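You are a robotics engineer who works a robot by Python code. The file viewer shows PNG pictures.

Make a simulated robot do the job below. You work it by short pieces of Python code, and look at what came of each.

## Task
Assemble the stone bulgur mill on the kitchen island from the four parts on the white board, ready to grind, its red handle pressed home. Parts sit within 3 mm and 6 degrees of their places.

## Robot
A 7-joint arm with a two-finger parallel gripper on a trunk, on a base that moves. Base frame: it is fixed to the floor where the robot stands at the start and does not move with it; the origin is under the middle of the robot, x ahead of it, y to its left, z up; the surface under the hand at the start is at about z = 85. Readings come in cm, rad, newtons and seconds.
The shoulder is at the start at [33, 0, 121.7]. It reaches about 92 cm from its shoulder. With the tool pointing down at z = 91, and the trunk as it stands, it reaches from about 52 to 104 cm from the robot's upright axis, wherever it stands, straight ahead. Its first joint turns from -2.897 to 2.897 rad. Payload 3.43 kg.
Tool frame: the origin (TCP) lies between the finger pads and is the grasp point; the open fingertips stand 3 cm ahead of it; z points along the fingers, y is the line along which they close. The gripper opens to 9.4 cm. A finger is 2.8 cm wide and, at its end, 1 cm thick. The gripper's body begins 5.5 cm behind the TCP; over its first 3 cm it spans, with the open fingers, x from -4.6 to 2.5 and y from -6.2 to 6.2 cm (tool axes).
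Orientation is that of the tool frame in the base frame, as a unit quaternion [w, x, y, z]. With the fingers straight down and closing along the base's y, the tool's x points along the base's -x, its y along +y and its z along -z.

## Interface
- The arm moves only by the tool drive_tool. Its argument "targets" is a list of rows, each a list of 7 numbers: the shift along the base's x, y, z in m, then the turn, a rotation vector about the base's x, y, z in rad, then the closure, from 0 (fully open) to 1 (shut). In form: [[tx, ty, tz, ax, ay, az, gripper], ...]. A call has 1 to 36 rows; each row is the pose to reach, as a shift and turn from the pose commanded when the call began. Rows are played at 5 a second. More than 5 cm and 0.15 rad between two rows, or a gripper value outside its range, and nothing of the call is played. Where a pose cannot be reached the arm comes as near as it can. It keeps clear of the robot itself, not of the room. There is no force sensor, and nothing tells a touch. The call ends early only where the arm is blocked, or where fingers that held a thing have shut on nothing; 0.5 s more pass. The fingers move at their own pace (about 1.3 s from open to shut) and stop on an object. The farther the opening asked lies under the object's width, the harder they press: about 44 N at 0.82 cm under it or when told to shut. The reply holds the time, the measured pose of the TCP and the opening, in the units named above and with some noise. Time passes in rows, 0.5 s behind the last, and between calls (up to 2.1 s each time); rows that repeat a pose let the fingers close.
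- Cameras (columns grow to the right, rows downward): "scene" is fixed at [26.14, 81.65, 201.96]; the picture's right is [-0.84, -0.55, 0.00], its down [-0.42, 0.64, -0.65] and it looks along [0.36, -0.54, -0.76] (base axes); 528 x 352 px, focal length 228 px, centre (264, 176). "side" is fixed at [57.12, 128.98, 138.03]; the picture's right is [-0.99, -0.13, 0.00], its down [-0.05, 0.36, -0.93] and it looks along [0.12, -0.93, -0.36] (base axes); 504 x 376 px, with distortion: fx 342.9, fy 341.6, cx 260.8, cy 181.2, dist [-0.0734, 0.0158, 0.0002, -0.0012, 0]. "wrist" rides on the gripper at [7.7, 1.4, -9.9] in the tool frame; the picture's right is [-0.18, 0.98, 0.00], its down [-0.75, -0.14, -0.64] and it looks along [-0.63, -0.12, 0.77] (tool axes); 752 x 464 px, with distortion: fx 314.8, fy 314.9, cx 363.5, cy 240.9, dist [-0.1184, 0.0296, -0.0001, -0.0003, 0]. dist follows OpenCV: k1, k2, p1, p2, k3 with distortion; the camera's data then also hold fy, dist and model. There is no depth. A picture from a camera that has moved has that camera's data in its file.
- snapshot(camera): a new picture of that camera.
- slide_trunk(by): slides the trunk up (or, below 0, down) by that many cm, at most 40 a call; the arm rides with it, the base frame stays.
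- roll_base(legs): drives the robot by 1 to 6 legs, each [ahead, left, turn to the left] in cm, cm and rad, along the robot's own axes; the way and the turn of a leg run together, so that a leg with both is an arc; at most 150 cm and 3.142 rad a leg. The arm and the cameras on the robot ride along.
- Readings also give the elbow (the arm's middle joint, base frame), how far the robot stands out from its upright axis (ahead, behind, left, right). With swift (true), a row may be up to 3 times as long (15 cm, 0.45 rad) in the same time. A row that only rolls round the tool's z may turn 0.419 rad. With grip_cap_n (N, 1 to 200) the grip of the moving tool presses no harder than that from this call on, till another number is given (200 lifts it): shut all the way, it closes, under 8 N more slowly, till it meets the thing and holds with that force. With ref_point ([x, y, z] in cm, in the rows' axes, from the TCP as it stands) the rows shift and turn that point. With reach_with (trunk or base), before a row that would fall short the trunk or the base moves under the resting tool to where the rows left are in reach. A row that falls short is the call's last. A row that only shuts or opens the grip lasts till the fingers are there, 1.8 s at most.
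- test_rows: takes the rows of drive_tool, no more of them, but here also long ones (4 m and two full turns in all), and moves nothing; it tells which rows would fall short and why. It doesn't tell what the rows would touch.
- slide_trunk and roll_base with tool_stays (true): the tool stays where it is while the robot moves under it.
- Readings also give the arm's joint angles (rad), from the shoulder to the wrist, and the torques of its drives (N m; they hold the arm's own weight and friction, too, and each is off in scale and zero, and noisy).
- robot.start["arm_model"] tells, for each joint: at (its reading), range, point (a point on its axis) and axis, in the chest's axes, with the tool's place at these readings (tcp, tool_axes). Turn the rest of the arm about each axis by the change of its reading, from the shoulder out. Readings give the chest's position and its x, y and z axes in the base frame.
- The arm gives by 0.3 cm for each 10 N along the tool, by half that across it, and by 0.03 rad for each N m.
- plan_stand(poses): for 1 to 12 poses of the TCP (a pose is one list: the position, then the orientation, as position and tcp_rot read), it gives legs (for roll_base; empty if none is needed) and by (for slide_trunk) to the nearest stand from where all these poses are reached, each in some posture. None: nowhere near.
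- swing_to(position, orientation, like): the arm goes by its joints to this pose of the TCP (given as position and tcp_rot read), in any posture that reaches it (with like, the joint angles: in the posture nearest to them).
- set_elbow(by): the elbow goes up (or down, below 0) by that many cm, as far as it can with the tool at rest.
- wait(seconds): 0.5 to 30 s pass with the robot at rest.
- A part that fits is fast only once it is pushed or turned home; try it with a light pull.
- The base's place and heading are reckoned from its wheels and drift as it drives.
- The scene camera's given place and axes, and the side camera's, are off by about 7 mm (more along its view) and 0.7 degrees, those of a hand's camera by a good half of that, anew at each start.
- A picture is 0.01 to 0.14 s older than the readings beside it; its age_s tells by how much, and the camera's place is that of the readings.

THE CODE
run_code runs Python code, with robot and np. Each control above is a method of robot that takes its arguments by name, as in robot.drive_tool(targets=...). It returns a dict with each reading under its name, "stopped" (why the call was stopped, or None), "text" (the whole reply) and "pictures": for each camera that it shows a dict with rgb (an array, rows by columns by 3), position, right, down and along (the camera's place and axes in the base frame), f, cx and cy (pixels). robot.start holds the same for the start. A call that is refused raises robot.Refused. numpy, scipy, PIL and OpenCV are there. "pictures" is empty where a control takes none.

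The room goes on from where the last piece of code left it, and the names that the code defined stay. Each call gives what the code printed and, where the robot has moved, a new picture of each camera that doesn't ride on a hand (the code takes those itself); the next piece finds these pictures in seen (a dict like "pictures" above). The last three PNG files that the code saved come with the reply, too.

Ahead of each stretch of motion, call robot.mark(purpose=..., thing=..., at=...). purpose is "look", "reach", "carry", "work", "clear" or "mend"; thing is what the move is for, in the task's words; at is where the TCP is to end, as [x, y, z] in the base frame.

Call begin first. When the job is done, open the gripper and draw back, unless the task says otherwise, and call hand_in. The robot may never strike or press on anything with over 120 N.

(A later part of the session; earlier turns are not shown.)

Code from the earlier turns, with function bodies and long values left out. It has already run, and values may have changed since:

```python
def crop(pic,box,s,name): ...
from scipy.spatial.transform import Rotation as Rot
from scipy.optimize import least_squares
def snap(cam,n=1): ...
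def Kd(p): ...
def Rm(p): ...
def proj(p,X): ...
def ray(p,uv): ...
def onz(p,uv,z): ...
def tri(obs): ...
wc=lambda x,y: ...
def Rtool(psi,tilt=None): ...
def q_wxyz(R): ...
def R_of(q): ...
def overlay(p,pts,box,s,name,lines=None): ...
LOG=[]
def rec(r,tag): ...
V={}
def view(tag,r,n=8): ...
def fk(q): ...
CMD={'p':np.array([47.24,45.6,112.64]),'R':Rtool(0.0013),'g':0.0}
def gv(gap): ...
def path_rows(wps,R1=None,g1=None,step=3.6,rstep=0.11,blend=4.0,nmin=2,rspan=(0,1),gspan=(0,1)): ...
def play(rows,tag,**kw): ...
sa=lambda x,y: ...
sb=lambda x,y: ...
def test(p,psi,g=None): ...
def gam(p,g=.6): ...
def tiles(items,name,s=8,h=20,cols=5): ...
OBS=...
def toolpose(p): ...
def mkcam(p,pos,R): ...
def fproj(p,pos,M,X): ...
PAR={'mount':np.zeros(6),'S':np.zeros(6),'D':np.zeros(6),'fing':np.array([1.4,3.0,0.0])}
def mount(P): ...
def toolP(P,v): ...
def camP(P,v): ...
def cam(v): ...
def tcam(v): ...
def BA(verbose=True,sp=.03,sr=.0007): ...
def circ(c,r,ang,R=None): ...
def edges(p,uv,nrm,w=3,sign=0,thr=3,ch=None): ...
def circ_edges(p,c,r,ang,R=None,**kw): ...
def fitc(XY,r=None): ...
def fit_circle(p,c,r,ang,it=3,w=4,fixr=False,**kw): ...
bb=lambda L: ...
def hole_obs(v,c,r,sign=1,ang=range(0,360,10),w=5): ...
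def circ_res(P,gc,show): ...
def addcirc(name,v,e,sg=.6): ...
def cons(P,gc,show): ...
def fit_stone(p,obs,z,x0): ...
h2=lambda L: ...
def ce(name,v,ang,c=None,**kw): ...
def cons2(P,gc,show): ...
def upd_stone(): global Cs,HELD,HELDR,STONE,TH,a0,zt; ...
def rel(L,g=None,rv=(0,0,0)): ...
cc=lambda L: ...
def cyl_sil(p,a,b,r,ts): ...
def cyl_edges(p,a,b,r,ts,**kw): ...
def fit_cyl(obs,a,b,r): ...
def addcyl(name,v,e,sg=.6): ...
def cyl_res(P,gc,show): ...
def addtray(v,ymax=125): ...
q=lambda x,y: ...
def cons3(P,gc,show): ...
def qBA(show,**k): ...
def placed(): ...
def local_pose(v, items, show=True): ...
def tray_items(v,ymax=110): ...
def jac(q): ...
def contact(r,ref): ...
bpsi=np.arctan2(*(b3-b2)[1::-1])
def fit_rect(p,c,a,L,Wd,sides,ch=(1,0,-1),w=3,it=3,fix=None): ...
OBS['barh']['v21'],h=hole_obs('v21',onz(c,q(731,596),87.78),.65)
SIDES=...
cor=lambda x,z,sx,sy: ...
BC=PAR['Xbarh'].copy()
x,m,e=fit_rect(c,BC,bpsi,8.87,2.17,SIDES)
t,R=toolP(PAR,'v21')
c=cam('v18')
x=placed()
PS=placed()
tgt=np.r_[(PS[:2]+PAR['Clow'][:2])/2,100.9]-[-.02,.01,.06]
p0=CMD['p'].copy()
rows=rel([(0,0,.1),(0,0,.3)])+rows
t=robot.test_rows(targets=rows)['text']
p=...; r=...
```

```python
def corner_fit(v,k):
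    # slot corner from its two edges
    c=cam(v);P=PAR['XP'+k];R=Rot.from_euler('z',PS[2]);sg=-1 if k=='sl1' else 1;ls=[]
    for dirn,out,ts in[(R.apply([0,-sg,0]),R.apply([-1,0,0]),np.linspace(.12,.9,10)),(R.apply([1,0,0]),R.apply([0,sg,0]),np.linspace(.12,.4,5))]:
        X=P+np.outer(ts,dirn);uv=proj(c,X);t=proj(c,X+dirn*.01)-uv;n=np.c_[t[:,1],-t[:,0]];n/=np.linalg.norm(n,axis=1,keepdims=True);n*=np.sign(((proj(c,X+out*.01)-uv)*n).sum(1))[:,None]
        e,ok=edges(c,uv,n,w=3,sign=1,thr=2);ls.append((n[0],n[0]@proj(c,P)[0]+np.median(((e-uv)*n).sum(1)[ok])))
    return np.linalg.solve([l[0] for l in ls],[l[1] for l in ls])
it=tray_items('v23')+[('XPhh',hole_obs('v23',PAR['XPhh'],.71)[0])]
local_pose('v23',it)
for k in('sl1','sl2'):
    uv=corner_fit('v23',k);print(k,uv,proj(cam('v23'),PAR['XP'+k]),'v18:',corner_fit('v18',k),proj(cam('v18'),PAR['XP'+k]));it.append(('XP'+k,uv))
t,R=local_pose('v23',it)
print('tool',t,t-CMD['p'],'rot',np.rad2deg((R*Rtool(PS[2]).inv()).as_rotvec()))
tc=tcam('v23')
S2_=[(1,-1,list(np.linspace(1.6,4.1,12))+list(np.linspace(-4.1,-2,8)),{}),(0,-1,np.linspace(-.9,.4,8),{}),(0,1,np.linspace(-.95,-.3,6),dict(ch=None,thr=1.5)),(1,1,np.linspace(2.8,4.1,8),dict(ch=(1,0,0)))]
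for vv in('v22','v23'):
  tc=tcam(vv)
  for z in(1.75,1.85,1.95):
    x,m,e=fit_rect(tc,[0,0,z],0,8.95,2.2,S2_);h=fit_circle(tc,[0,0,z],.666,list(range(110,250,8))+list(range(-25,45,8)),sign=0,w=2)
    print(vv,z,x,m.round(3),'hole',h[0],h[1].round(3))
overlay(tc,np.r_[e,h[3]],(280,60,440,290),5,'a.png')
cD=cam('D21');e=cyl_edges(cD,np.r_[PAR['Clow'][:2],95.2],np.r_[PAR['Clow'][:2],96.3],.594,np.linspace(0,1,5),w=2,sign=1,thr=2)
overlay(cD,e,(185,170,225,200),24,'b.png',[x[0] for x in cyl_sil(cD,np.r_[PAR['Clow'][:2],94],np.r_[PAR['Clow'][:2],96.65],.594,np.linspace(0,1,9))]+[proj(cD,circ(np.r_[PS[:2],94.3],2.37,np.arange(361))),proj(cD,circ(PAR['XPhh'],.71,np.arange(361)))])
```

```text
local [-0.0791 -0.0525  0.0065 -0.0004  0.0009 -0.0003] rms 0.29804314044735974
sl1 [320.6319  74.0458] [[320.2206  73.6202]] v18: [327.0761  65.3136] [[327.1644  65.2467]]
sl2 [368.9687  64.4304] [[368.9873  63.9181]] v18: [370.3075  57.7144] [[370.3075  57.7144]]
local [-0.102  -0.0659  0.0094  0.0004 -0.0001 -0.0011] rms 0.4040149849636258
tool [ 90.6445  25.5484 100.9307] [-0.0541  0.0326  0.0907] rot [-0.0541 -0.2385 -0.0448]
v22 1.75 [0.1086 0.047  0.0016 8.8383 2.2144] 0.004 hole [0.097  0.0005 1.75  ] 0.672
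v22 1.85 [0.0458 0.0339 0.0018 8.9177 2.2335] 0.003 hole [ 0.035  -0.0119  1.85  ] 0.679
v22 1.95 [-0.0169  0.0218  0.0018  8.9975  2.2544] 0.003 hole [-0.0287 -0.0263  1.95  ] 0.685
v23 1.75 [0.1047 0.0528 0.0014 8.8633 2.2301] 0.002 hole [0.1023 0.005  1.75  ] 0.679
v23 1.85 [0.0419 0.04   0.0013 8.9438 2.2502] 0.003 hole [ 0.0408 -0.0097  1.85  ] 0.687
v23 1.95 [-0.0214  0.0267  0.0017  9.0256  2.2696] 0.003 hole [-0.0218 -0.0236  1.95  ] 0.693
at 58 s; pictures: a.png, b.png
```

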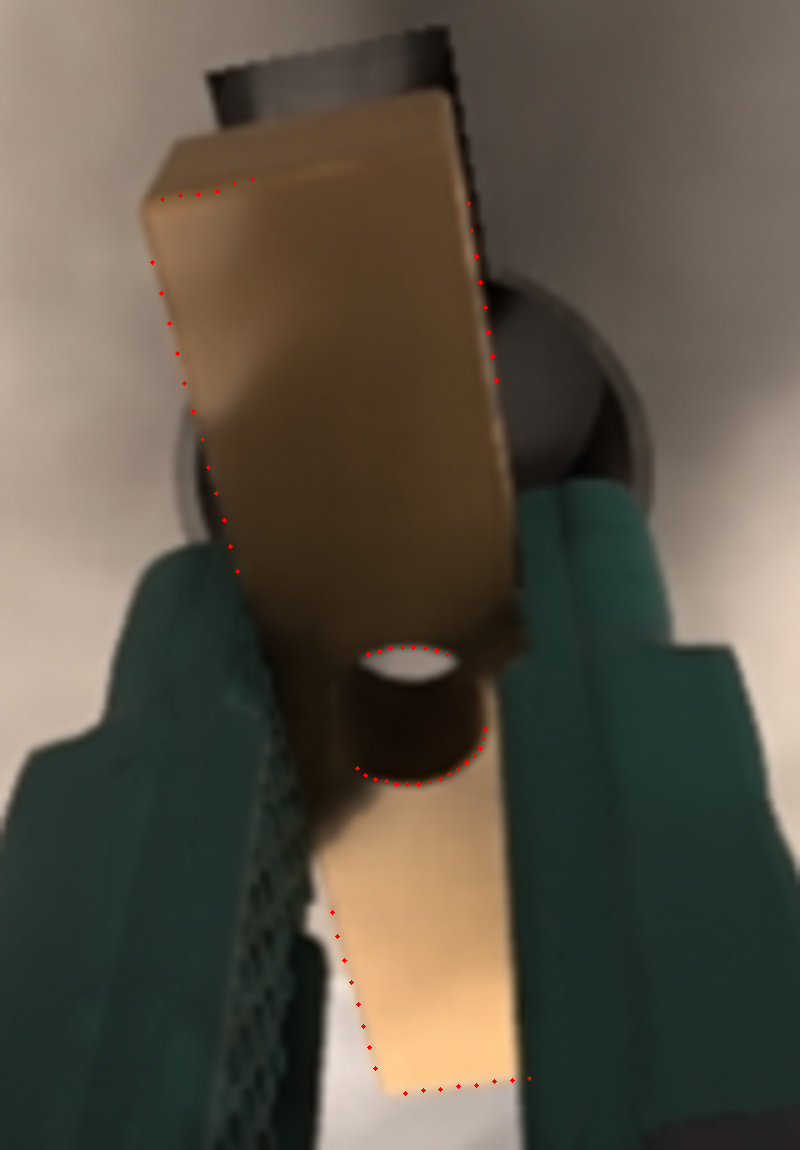

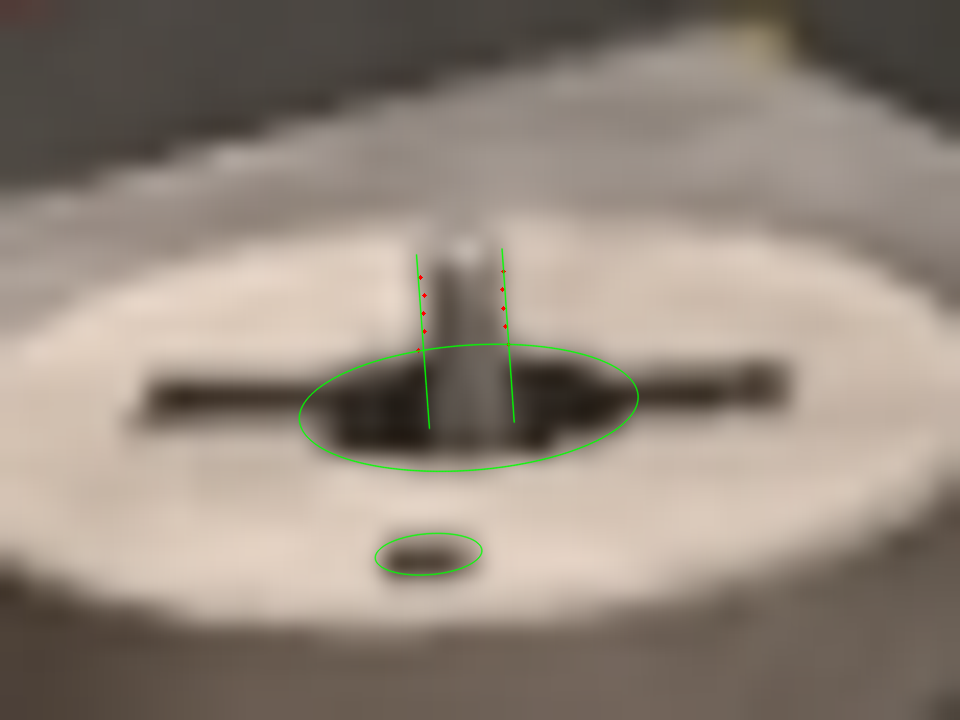

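```python
ref=r;BH=np.array([.035,-.005,3.66])
r=play(rel([(.055,-.005,z) for z in(-.25,-.55,-.85,-1.25,-1.75,-2.2,-2.5)]),'v24');lag,F=contact(r,ref);p=view('v24',r)
def mill_pose(v):
    it=tray_items(v,100)+[('XPhh',hole_obs(v,PAR['XPhh'],.71)[0])]
    local_pose(v,it,False)
    it=tray_items(v,100)+[('XPhh',hole_obs(v,PAR['XPhh'],.71)[0])]
    return local_pose(v,it)
t,R=mill_pose('v24')
print('bar bottom vs slot',t+R.apply(BH)-np.r_[PS[:2],PAR['XPhh'][2]],'rot',np.rad2deg((R*Rtool(PS[2]).inv()).as_rotvec()))
g=gam(cam('v24'),.6);overlay(g,proj(g,[PAR['XPsl1'],PAR['XPsl2']]),(280,50,440,290),5,'a.png')
```

```text
v24 stopped None | pos [90.69, 25.49, 98.48] rot [0.002, -0.097, 0.995, -0.001] gap 2.09 t 59.7
  q [-0.984, 1.131, 1.414, 1.285, -1.107, -1.581, -0.457] 
  tau [1.63, 18.43, -8.53, 2.95, -1.19, 0.07, 0.08] 
  chest [37.87, 10.86, 135.3] base [5.13, 10.88, -0.003] elbow [59.7, 37.08, 120.04]
  cmd [90.7535 25.5109 98.34  ] err [-0.0635 -0.0209  0.14  ] roterr [-0.0016 -0.0042 -0.0017]
  >> moved [ 0.1537 -0.092  -2.4678] lag [ 0.0987 -0.087   0.0322] force on tool [ 0.3  0.1 -0.2]
  cam in tool [ 7.472   1.3323 -9.9316]
local [-0.1279  0.0829  0.0726 -0.0018  0.0006 -0.0003] rms 0.40065119982277564
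bar bottom vs slot [0.0493 0.01   0.2693] rot [-0.0999 -0.2248 -0.1113]
at 60 s; pictures: scene, side, a.png
```

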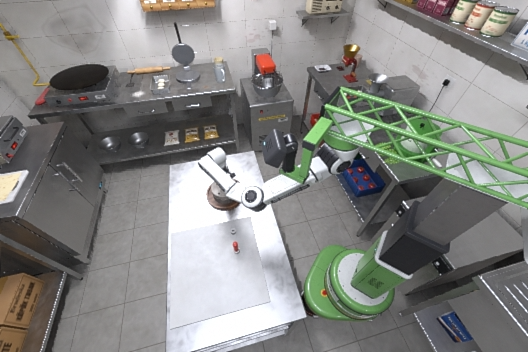

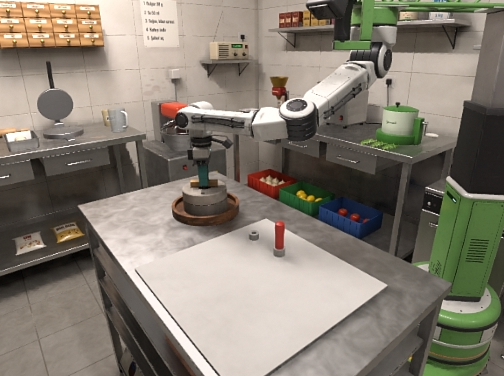

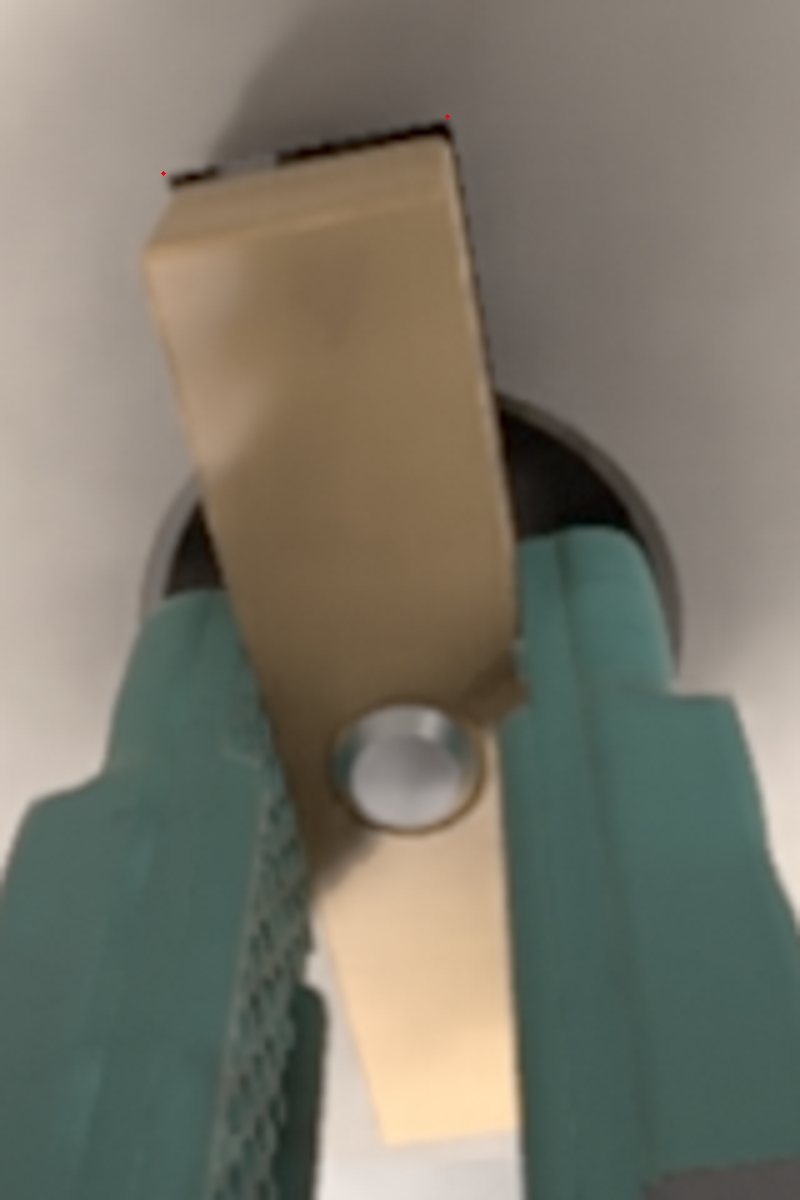

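```python
ref=r
r=play(rel([(-.02,.015,z) for z in(-.2,-.45,-.75,-1.05,-1.25)]),'v25');lag,F=contact(r,ref);p=view('v25',r)
t,R=mill_pose('v25')
print('bar bottom vs slot',t+R.apply(BH)-np.r_[PS[:2],PAR['XPhh'][2]],'rot',np.rad2deg((R*Rtool(PS[2]).inv()).as_rotvec()))
g=gam(cam('v25'),.6);overlay(g,proj(g,[PAR['XPsl1'],PAR['XPsl2']]),(280,50,440,290),5,'a.png');crop(snap('side',8),(160,140,250,230),10,'b.png')
```

```text
v25 stopped None | pos [90.77, 25.42, 97.45] rot [0.001, -0.098, 0.995, 0.0] gap 2.09 t 61.2
  q [-0.981, 1.117, 1.417, 1.267, -1.094, -1.569, -0.449] 
  tau [2.32, 16.67, -6.69, 1.84, -0.79, 0.25, 0.13] 
  chest [37.84, 10.86, 135.32] base [5.13, 10.88, -0.003] elbow [59.59, 36.91, 119.63]
  cmd [90.7335 25.5259 97.09  ] err [ 0.0365 -0.1059  0.36  ] roterr [ 0.0002 -0.002   0.0003]
  >> moved [ 0.0025  0.1301 -1.0106] lag [0.0225 0.1151 0.2394] force on tool [-2.   0.1  6. ]
  cam in tool [ 7.5851  1.3884 -9.9454]
local [-0.0709  0.1129  0.076  -0.0028  0.0006 -0.0004] rms 0.45191897473574544
bar bottom vs slot [ 0.0515 -0.0131 -0.7471] rot [-0.0837 -0.0807 -0.0949]
at 61 s; pictures: scene, side, a.png, b.png
```

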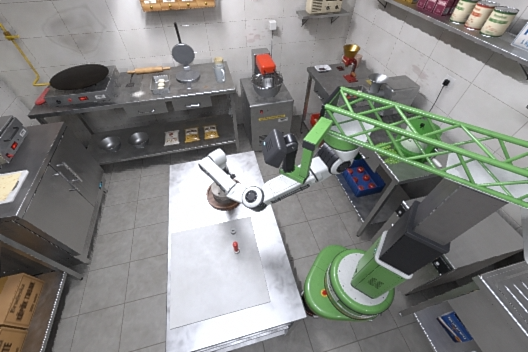

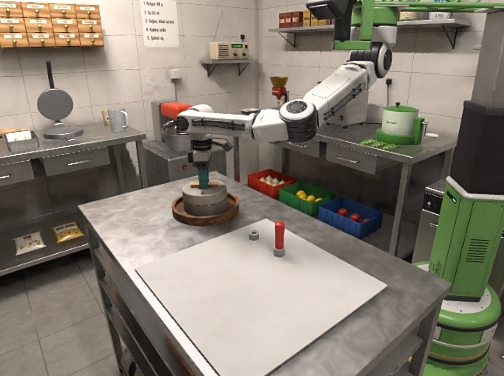

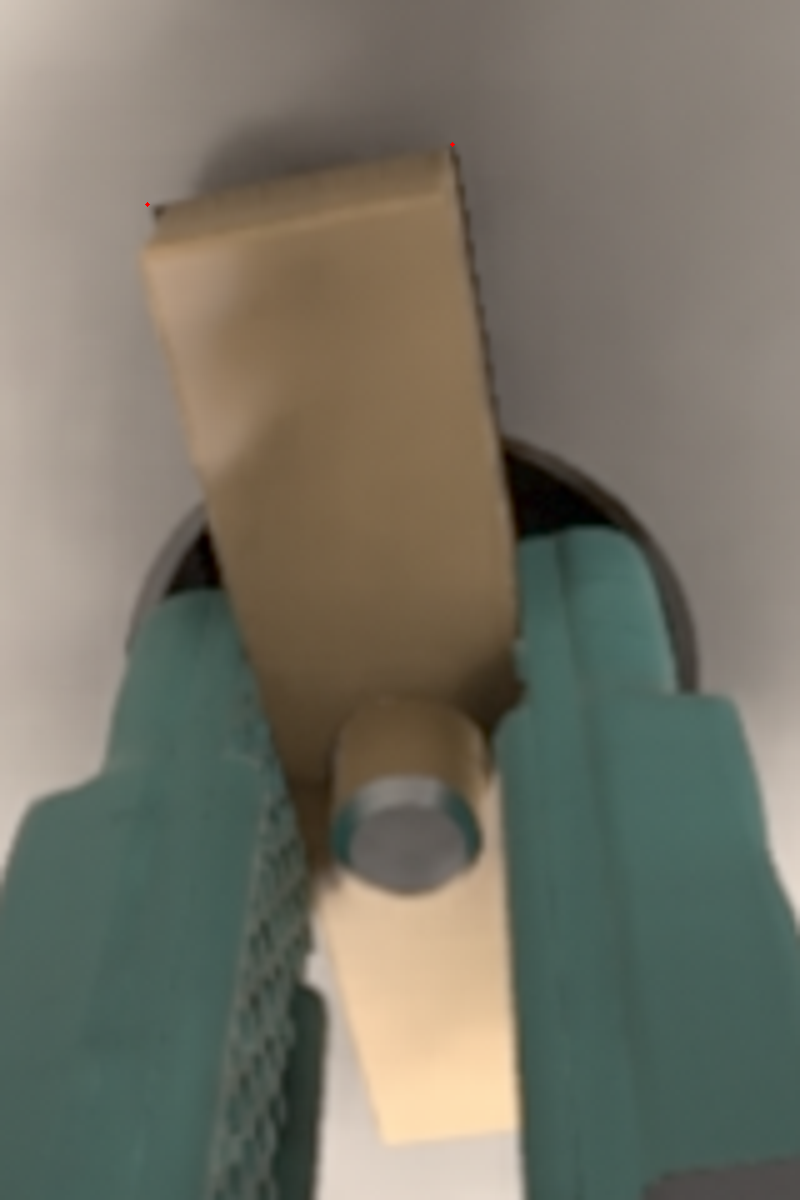

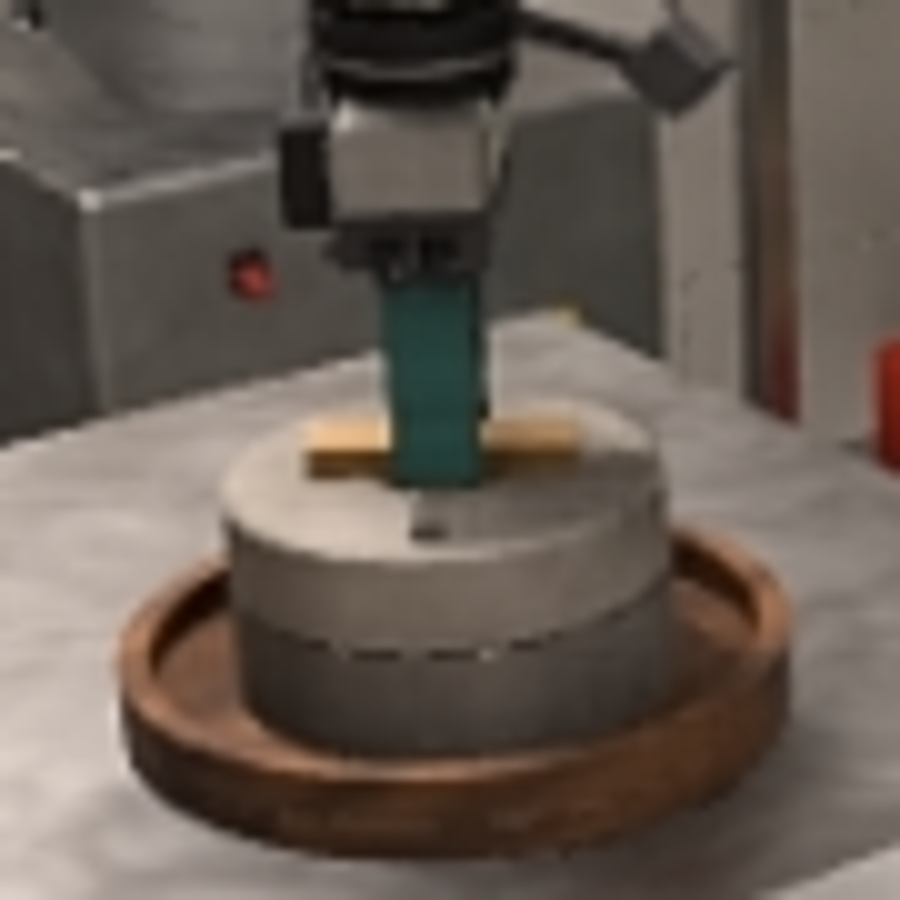

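```python
ha=np.array([63.2,50.4,89.]);hb=np.array([63.2,50.4,92.]);hr=1.1
for i in range(2):
    obs=[(cam(v),cyl_edges(cam(v),ha,hb,hr,np.linspace(0,1,10),w=4,ch=(1,-1,0),sign=-1,thr=5)) for v in['v1','v2','v3','D']]
    ha,hb,hr,m=fit_cyl(obs,ha,hb,hr)
print(ha,hb,hr,m);HP=(ha+hb)[:2]/2
robot.mark(purpose='clear',thing='wooden bridge',at=[90.7,25.5,103])
r=play(rel([(0,0,0)],gv(2.65)),'rel2')
if r['finger_gap']>2.4 and np.linalg.norm(HP-[63.2,50.4])<.5:
    robot.mark(purpose='reach',thing='red handle',at=[float(HP[0]),float(HP[1]),93.6])
    rows=path_rows([np.r_[CMD['p'][:2],104],np.r_[HP,104],np.r_[HP,100.8]],None,gv(5.2),step=3.6,blend=[4,3],gspan=(.12,.5))
    t=robot.test_rows(targets=rows)['text'];print(len(rows),t)
    if t.startswith('every'):
        r=play(rows,'v26'); p=view('v26',r); crop(p,(120,40,540,340),3.5,'a.png'); print(toolpose(p)[0])
        V['D26']=snap('side',12);crop(V['D26'],(160,160,310,270),8,'b.png')
```

```text
[63.2035 50.3475 89.    ] [63.2105 50.356  92.    ] 1.1642738170857836 0.27370667035052676
rel2 stopped None | pos [90.82, 25.43, 97.5] rot [0.001, -0.098, 0.995, 0.0] gap 2.6 t 61.9
  q [-0.979, 1.119, 1.417, 1.265, -1.094, -1.571, -0.449] 
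  tau [1.08, 16.69, -6.47, 1.92, -0.43, 0.21, 0.06] 
  chest [37.85, 10.85, 135.31] base [5.13, 10.88, -0.003] elbow [59.59, 36.91, 119.63]
  cmd [90.7335 25.5259 97.09  ] err [ 0.0865 -0.0959  0.41  ] roterr [ 0.0002 -0.002   0.0003]
17 every row is in reach
v26 stopped None | pos [63.25, 50.24, 100.97] rot [0.001, -0.098, 0.995, 0.0] gap 5.23 t 65.7
  q [-1.895, 1.169, 1.543, 1.646, -1.171, -1.623, 0.07] 
  tau [1.24, 15.89, -9.13, 2.62, -1.2, -0.12, 0.02] 
  chest [37.9, 10.94, 135.48] base [5.13, 10.88, -0.003] elbow [30.41, 44.69, 121.08]
  cmd [ 63.207   50.3518 100.8   ] err [ 0.043  -0.1118  0.17  ] roterr [ 0.0002 -0.002   0.0003]
  cam in tool [  7.6966   1.3393 -10.0656]
[ 63.2374  50.1906 101.0023]
at 66 s; pictures: scene, side, a.png, b.png
```

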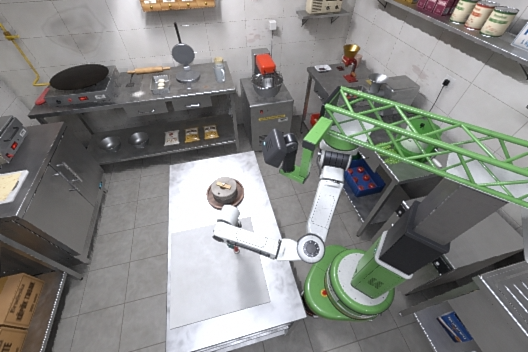

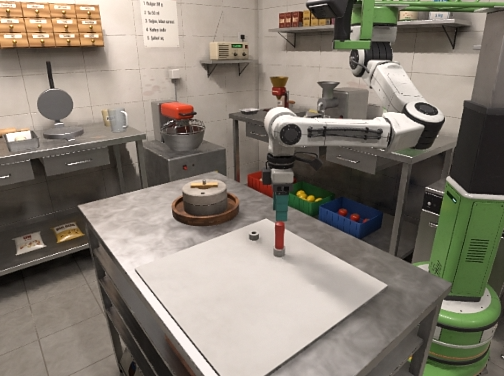

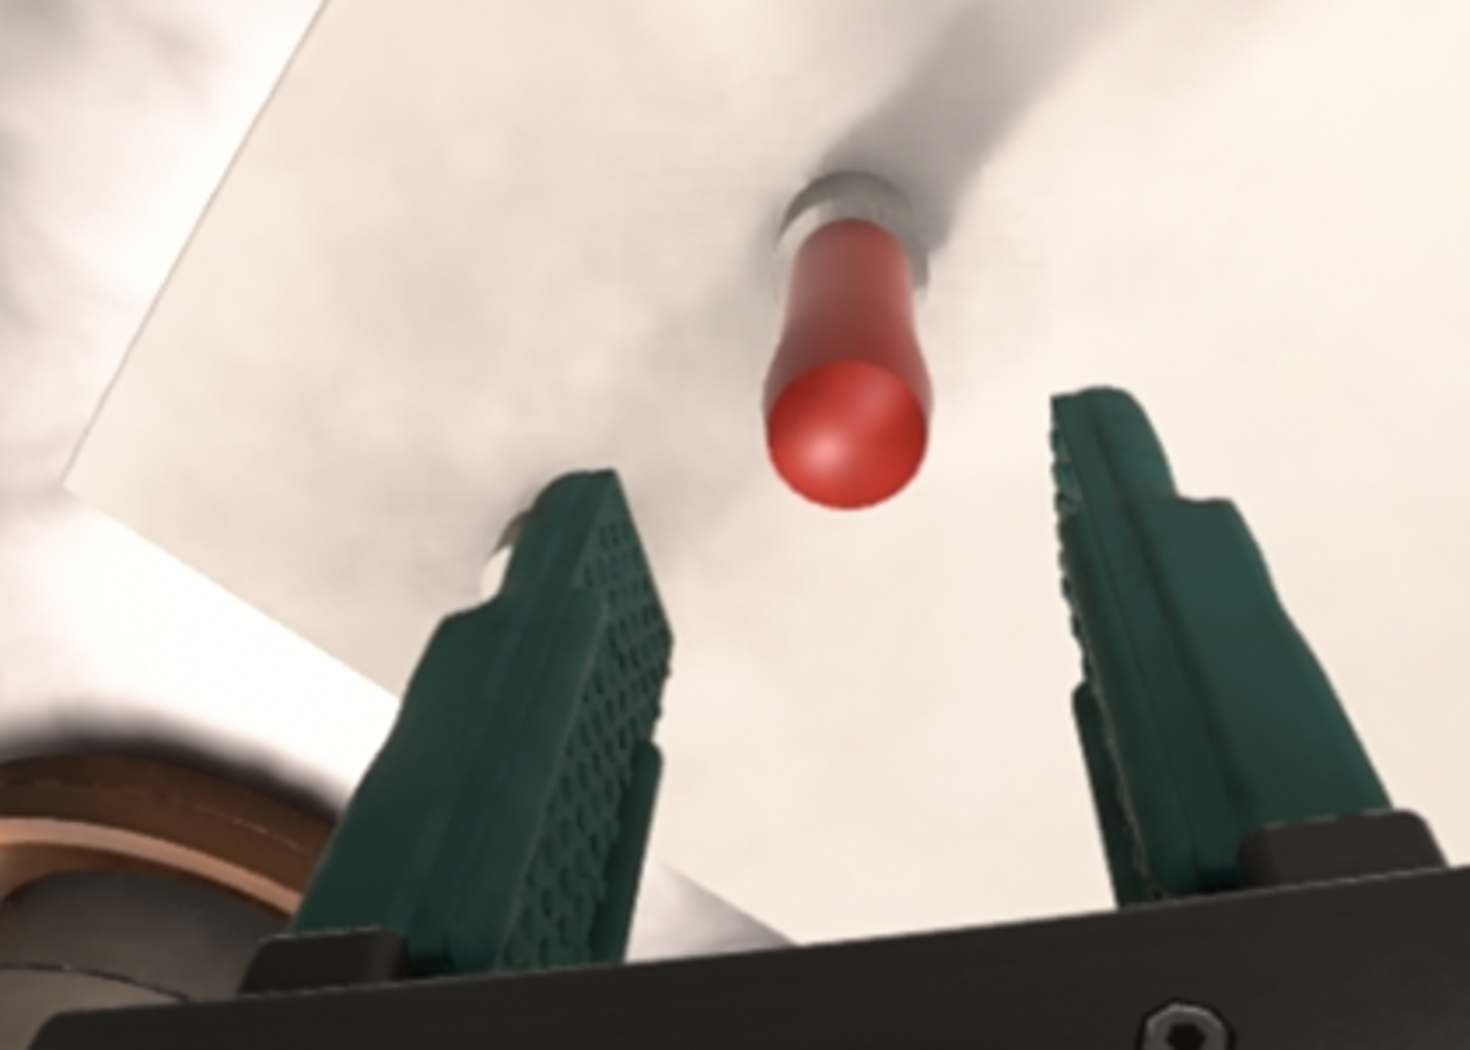

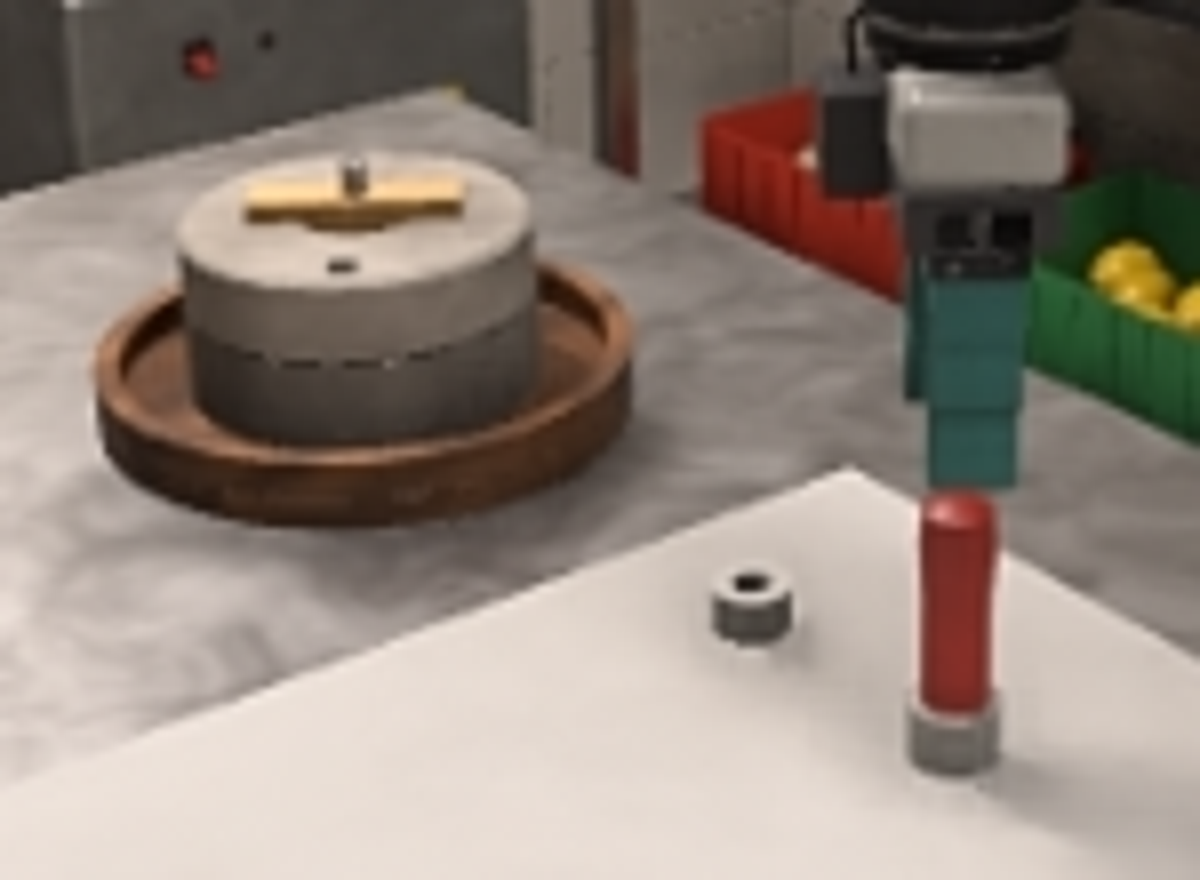

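```python
OBS['bA']['v26']=(120+60/3.5-.5,40+488/3.5-.5)
PAR['Cht']=np.r_[HP,95.35,1.15];PAR['Chb']=np.r_[HP,88.3,1.15]
ov=[]
for v in['v2','v3','v26']:
    f=fit_circle(cam(v),PAR['Cht'][:3],1.15,range(0,360,10),w=5,ch=(1,-1,0),sign=-1,thr=4);print(v,'top',f[:3],len(f[3]));addcirc('Cht',v,f[3],1.)
    w_=cam(v)['position'][:2]-HP;a=np.rad2deg(np.arctan2(w_[1],w_[0]))
    g=fit_circle(cam(v),PAR['Chb'][:3],1.15,a+np.arange(-65,66,10),w=5,ch=(1,-1,0),sign=-1,thr=4);print(v,'bot',g[:3],len(g[3]));addcirc('Chb',v,g[3],1.)
    ov.append(np.r_[f[3],g[3]])
qBA(['mount','v26','XbA','Cht','Chb','Clow','XPhh'],v=['Cht','Chb'])
t,R=toolP(PAR,'v26');print('tool',t,t-CMD['p'],'top in tool',R.inv().apply(PAR['Cht'][:3]-t),'bottom',R.inv().apply(PAR['Chb'][:3]-t))
overlay(cam('v26'),ov[2],(320,80,410,200),8,'a.png');overlay(cam('v3'),ov[1],(30,20,200,130),6,'b.png')
c=cam('v3');a,b=PAR['Chb'][:3],PAR['Cht'][:3]
for tt in np.linspace(.05,.95,10):
    e=cyl_edges(c,a,b,1.2,[tt],w=5,ch=(1,-1,0),sign=-1);n=np.cross(ray(c,e),b-a);n/=np.linalg.norm(n,axis=1,keepdims=True);print((a+(b-a)*tt)[2].round(2),np.abs(n@(a-c['position'])).mean().round(3))
```

```text
v2 top (array([63.2257, 50.4304, 95.35  ]), np.float64(1.190284717764699), np.float64(0.007026597197908324)) 36
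v2 bot (array([63.1618, 50.4818, 88.3   ]), np.float64(1.1453121221552436), np.float64(0.006919170467544089)) 14
v3 top (array([63.1878, 50.3282, 95.35  ]), np.float64(1.1965416795800767), np.float64(0.004087381157612868)) 36
v3 bot (array([63.1899, 50.4027, 88.3   ]), np.float64(1.1806459992676628), np.float64(0.0065989689078935765)) 14
v26 top (array([63.3075, 50.1646, 95.35  ]), np.float64(1.1965788656282335), np.float64(0.005085633021626679)) 36
v26 bot (array([63.2516, 50.1654, 88.3   ]), np.float64(1.1773101186627895), np.float64(0.0012570990960727446)) 14
  res bA v1 [-0.508   1.0144]
  res bA v26 [ 0.25   -0.9198]
fing [ 0.1 -0.2  0.7  0.9 -0.3  0.3 -0.5 -0.8 -0.5 -0.2 -0.1  0.6  0.5  0.4  0.6 -0.8  0.1 -0.3 -0.5  0.1]
  circ Cht v2 36 0.01 0.19
  circ Chb v2 14 0.01 0.16
  circ Cht v3 36 -0.05 0.27
  circ Chb v3 14 -0.0 0.14
  circ Cht v26 36 0.06 0.13
  circ Chb v26 14 -0.0 0.07
cost 72.30956451728048 985
mount [-0.5489  0.0473  0.6978  0.0052  0.0058 -0.0071] +- [0.05  0.021 0.13  0.001 0.001 0.001]
XbA [69.1256 29.8139 85.9355] +- [0.064 0.059 0.144]
Clow [90.685  25.5162 90.7695  7.5095] +- [0.063 0.036 0.137 0.02 ]
XPhh [89.5915 31.2012 94.4791] +- [0.064 0.047 0.146]
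Cht [63.2298 50.3545 95.3477  1.1923] +- [0.056 0.05  0.142 0.007]
Chb [63.2111 50.362  88.2084  1.1761] +- [0.059 0.053 0.176 0.032]
v26 [-0.0467  0.1752 -0.0724  0.0018  0.0009 -0.0009] +- [0.038 0.052 0.058 0.002 0.001 0.001]

tool [ 63.1907  50.3658 100.9299] [-0.0163  0.014   0.1299] top in tool [-0.0153 -0.0323  5.5822] bottom [ 0.0284 -0.0387 12.7214]
88.57 1.181
89.28 1.181
89.99 1.172
90.71 1.178
91.42 1.176
92.14 1.181
92.85 1.235
93.56 1.285
94.28 1.319
94.99 1.205
at 66 s; pictures: a.png, b.png
```

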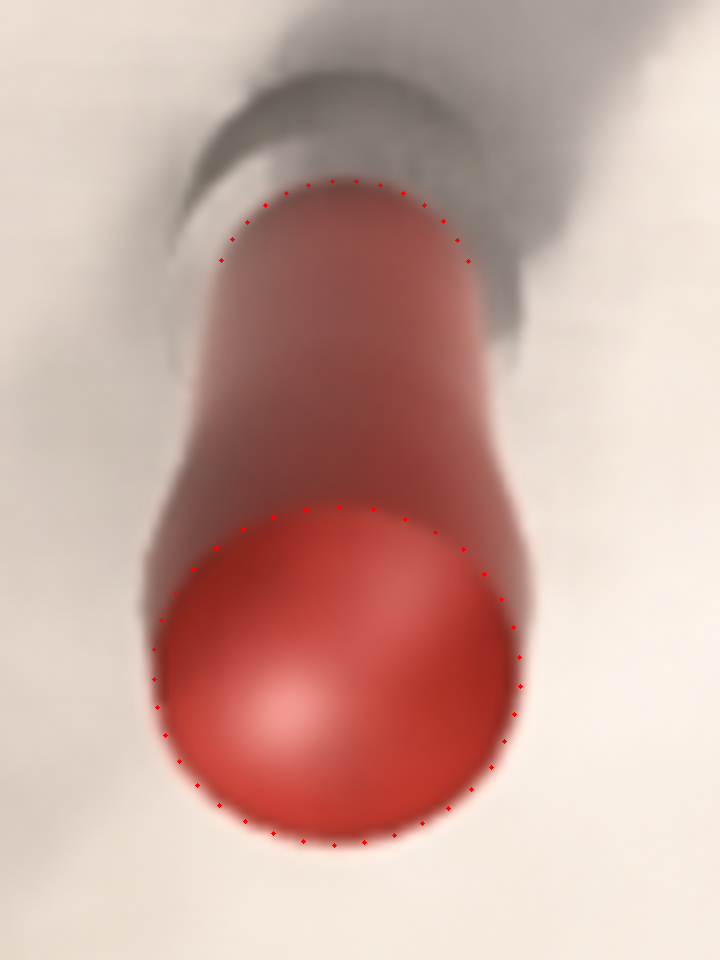

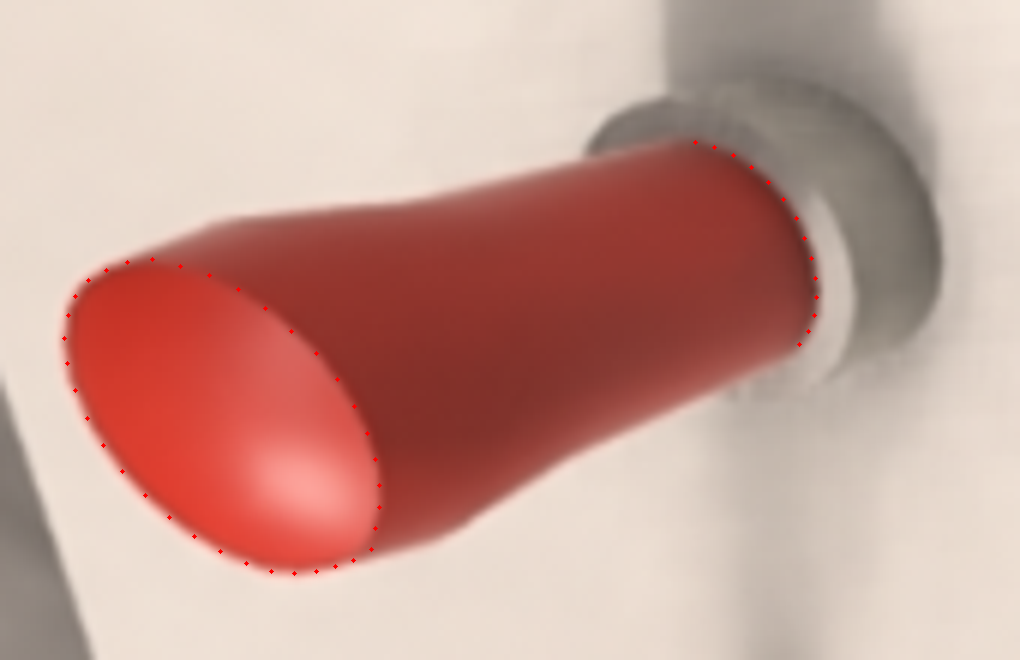

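```python
rows=path_rows([CMD['p']+[0.0,-.02,-7.6]],step=2.2)
rows+= [rows[-1][:6]+[1.0]]*2
r=play(rows,'v27'); p=view('v27',r); crop(gam(p,.75),(230,60,500,330),4,'a.png'); print(toolpose(p)[0],fk(r['joint angles'])[0]-fk(LOG[-2][1]['joint angles'])[0])
V['D27']=snap('side',8);crop(V['D27'],(245,190,320,270),11,'b.png')
```

```text
v27 stopped None | pos [63.28, 50.28, 93.26] rot [0.001, -0.098, 0.995, 0.0] gap 2.52 t 68.2
  q [-1.895, 1.063, 1.614, 1.543, -1.063, -1.518, 0.129] 
  tau [1.54, 15.34, -8.37, 3.21, -1.3, 0.03, 0.05] 
  chest [37.89, 10.94, 135.49] base [5.13, 10.88, -0.003] elbow [31.16, 43.07, 117.11]
  cmd [63.207  50.3318 93.2   ] err [ 0.073  -0.0518  0.06  ] roterr [ 0.0002 -0.002   0.0003]
  cam in tool [ 7.632   1.306  -9.9855]
[63.3082 50.2134 93.1897] [ 0.043   0.0242 -7.6244]
at 68 s; pictures: scene, side, a.png, b.png
```

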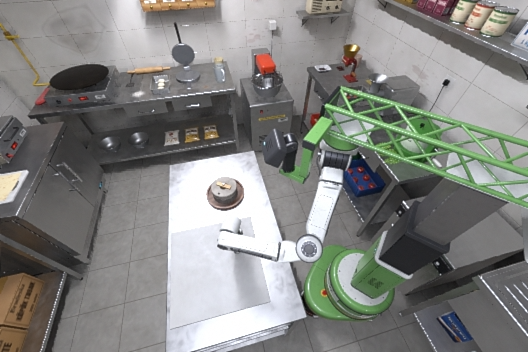

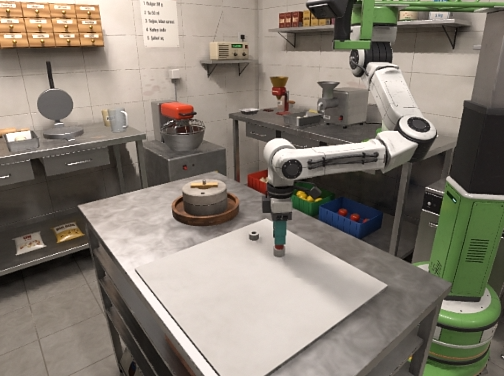

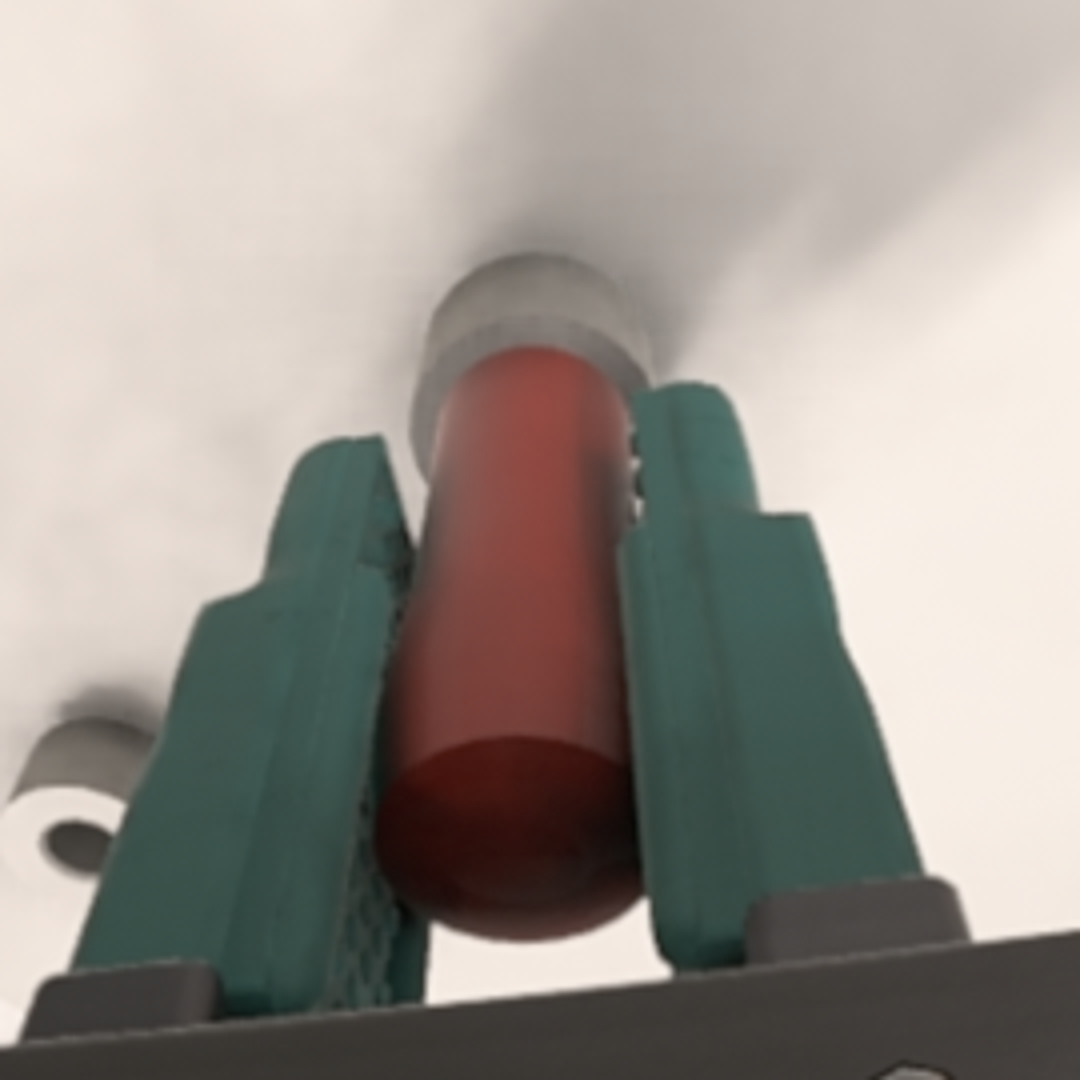

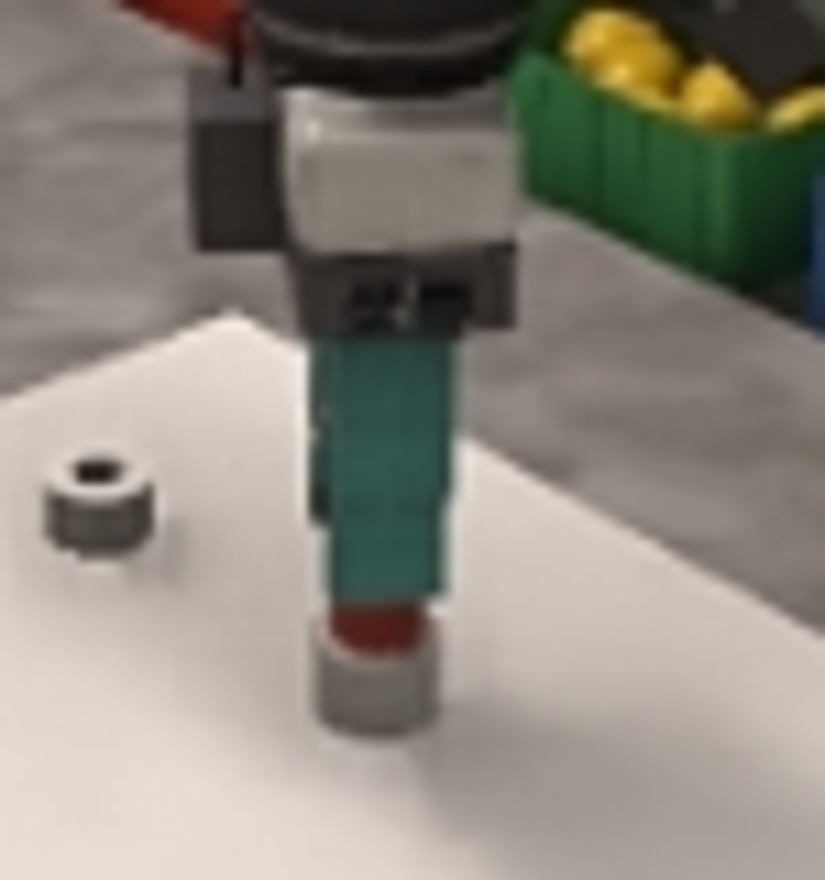

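```python
HH=PAR['XPhh'].copy()
robot.mark(purpose='carry',thing='red handle',at=[float(HH[0]),float(HH[1]),99.6])
tgt=np.r_[HH[:2],102.9]-[-.03,.03,.08]
p0=CMD['p'].copy();CMD['p']=p0+[0,0,2.6]
rows=path_rows([np.r_[p0[:2],105.6],np.r_[tgt[:2],105.6],tgt],None,step=3.2,blend=[6.5,2.5])[1:];CMD['p']=p0
for w in rows:w[2]+=.026
rows=rel([(0,0,z) for z in(.15,.4,.75,1.15,1.6,2.1,2.8)])+rows
print(np.round(np.array(rows)[:12,:3]*100,1).tolist())
t=robot.test_rows(targets=rows)['text'];print(len(rows),t)
if t.startswith('every'):
    r=play(rows,'v28'); p=view('v28',r); crop(gam(p,.75),(120,0,520,310),3.7,'a.png'); print(toolpose(p)[0])
    V['D28']=snap('side',12);crop(V['D28'],(160,140,250,230),10,'b.png')
```

```text
[[0.0, 0.0, 0.2], [0.0, 0.0, 0.4], [0.0, 0.0, 0.8], [0.0, 0.0, 1.2], [0.0, 0.0, 1.6], [0.0, 0.0, 2.1], [0.0, 0.0, 2.8], [0.0, 0.0, 4.0], [0.0, 0.0, 5.7], [0.2, -0.1, 8.1], [1.3, -1.0, 10.8], [3.5, -2.5, 12.2]]
24 every row is in reach
v28 stopped None | pos [89.64, 31.21, 102.81] rot [0.001, -0.098, 0.995, 0.0] gap 2.52 t 73.4
  q [-1.075, 1.196, 1.377, 1.299, -1.155, -1.644, -0.368] 
  tau [1.88, 18.91, -8.95, 2.56, -1.3, 0.04, 0.11] 
  chest [37.91, 10.92, 135.39] base [5.13, 10.88, -0.003] elbow [57.57, 39.91, 122.54]
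  cmd [ 89.6215  31.1712 102.82  ] err [ 0.0185  0.0388 -0.01  ] roterr [ 0.0002 -0.002   0.0003]
  cam in tool [ 7.6378  1.2256 -9.9955]
[ 89.687   31.0721 102.7566]
at 73 s; pictures: scene, side, a.png, b.png
```

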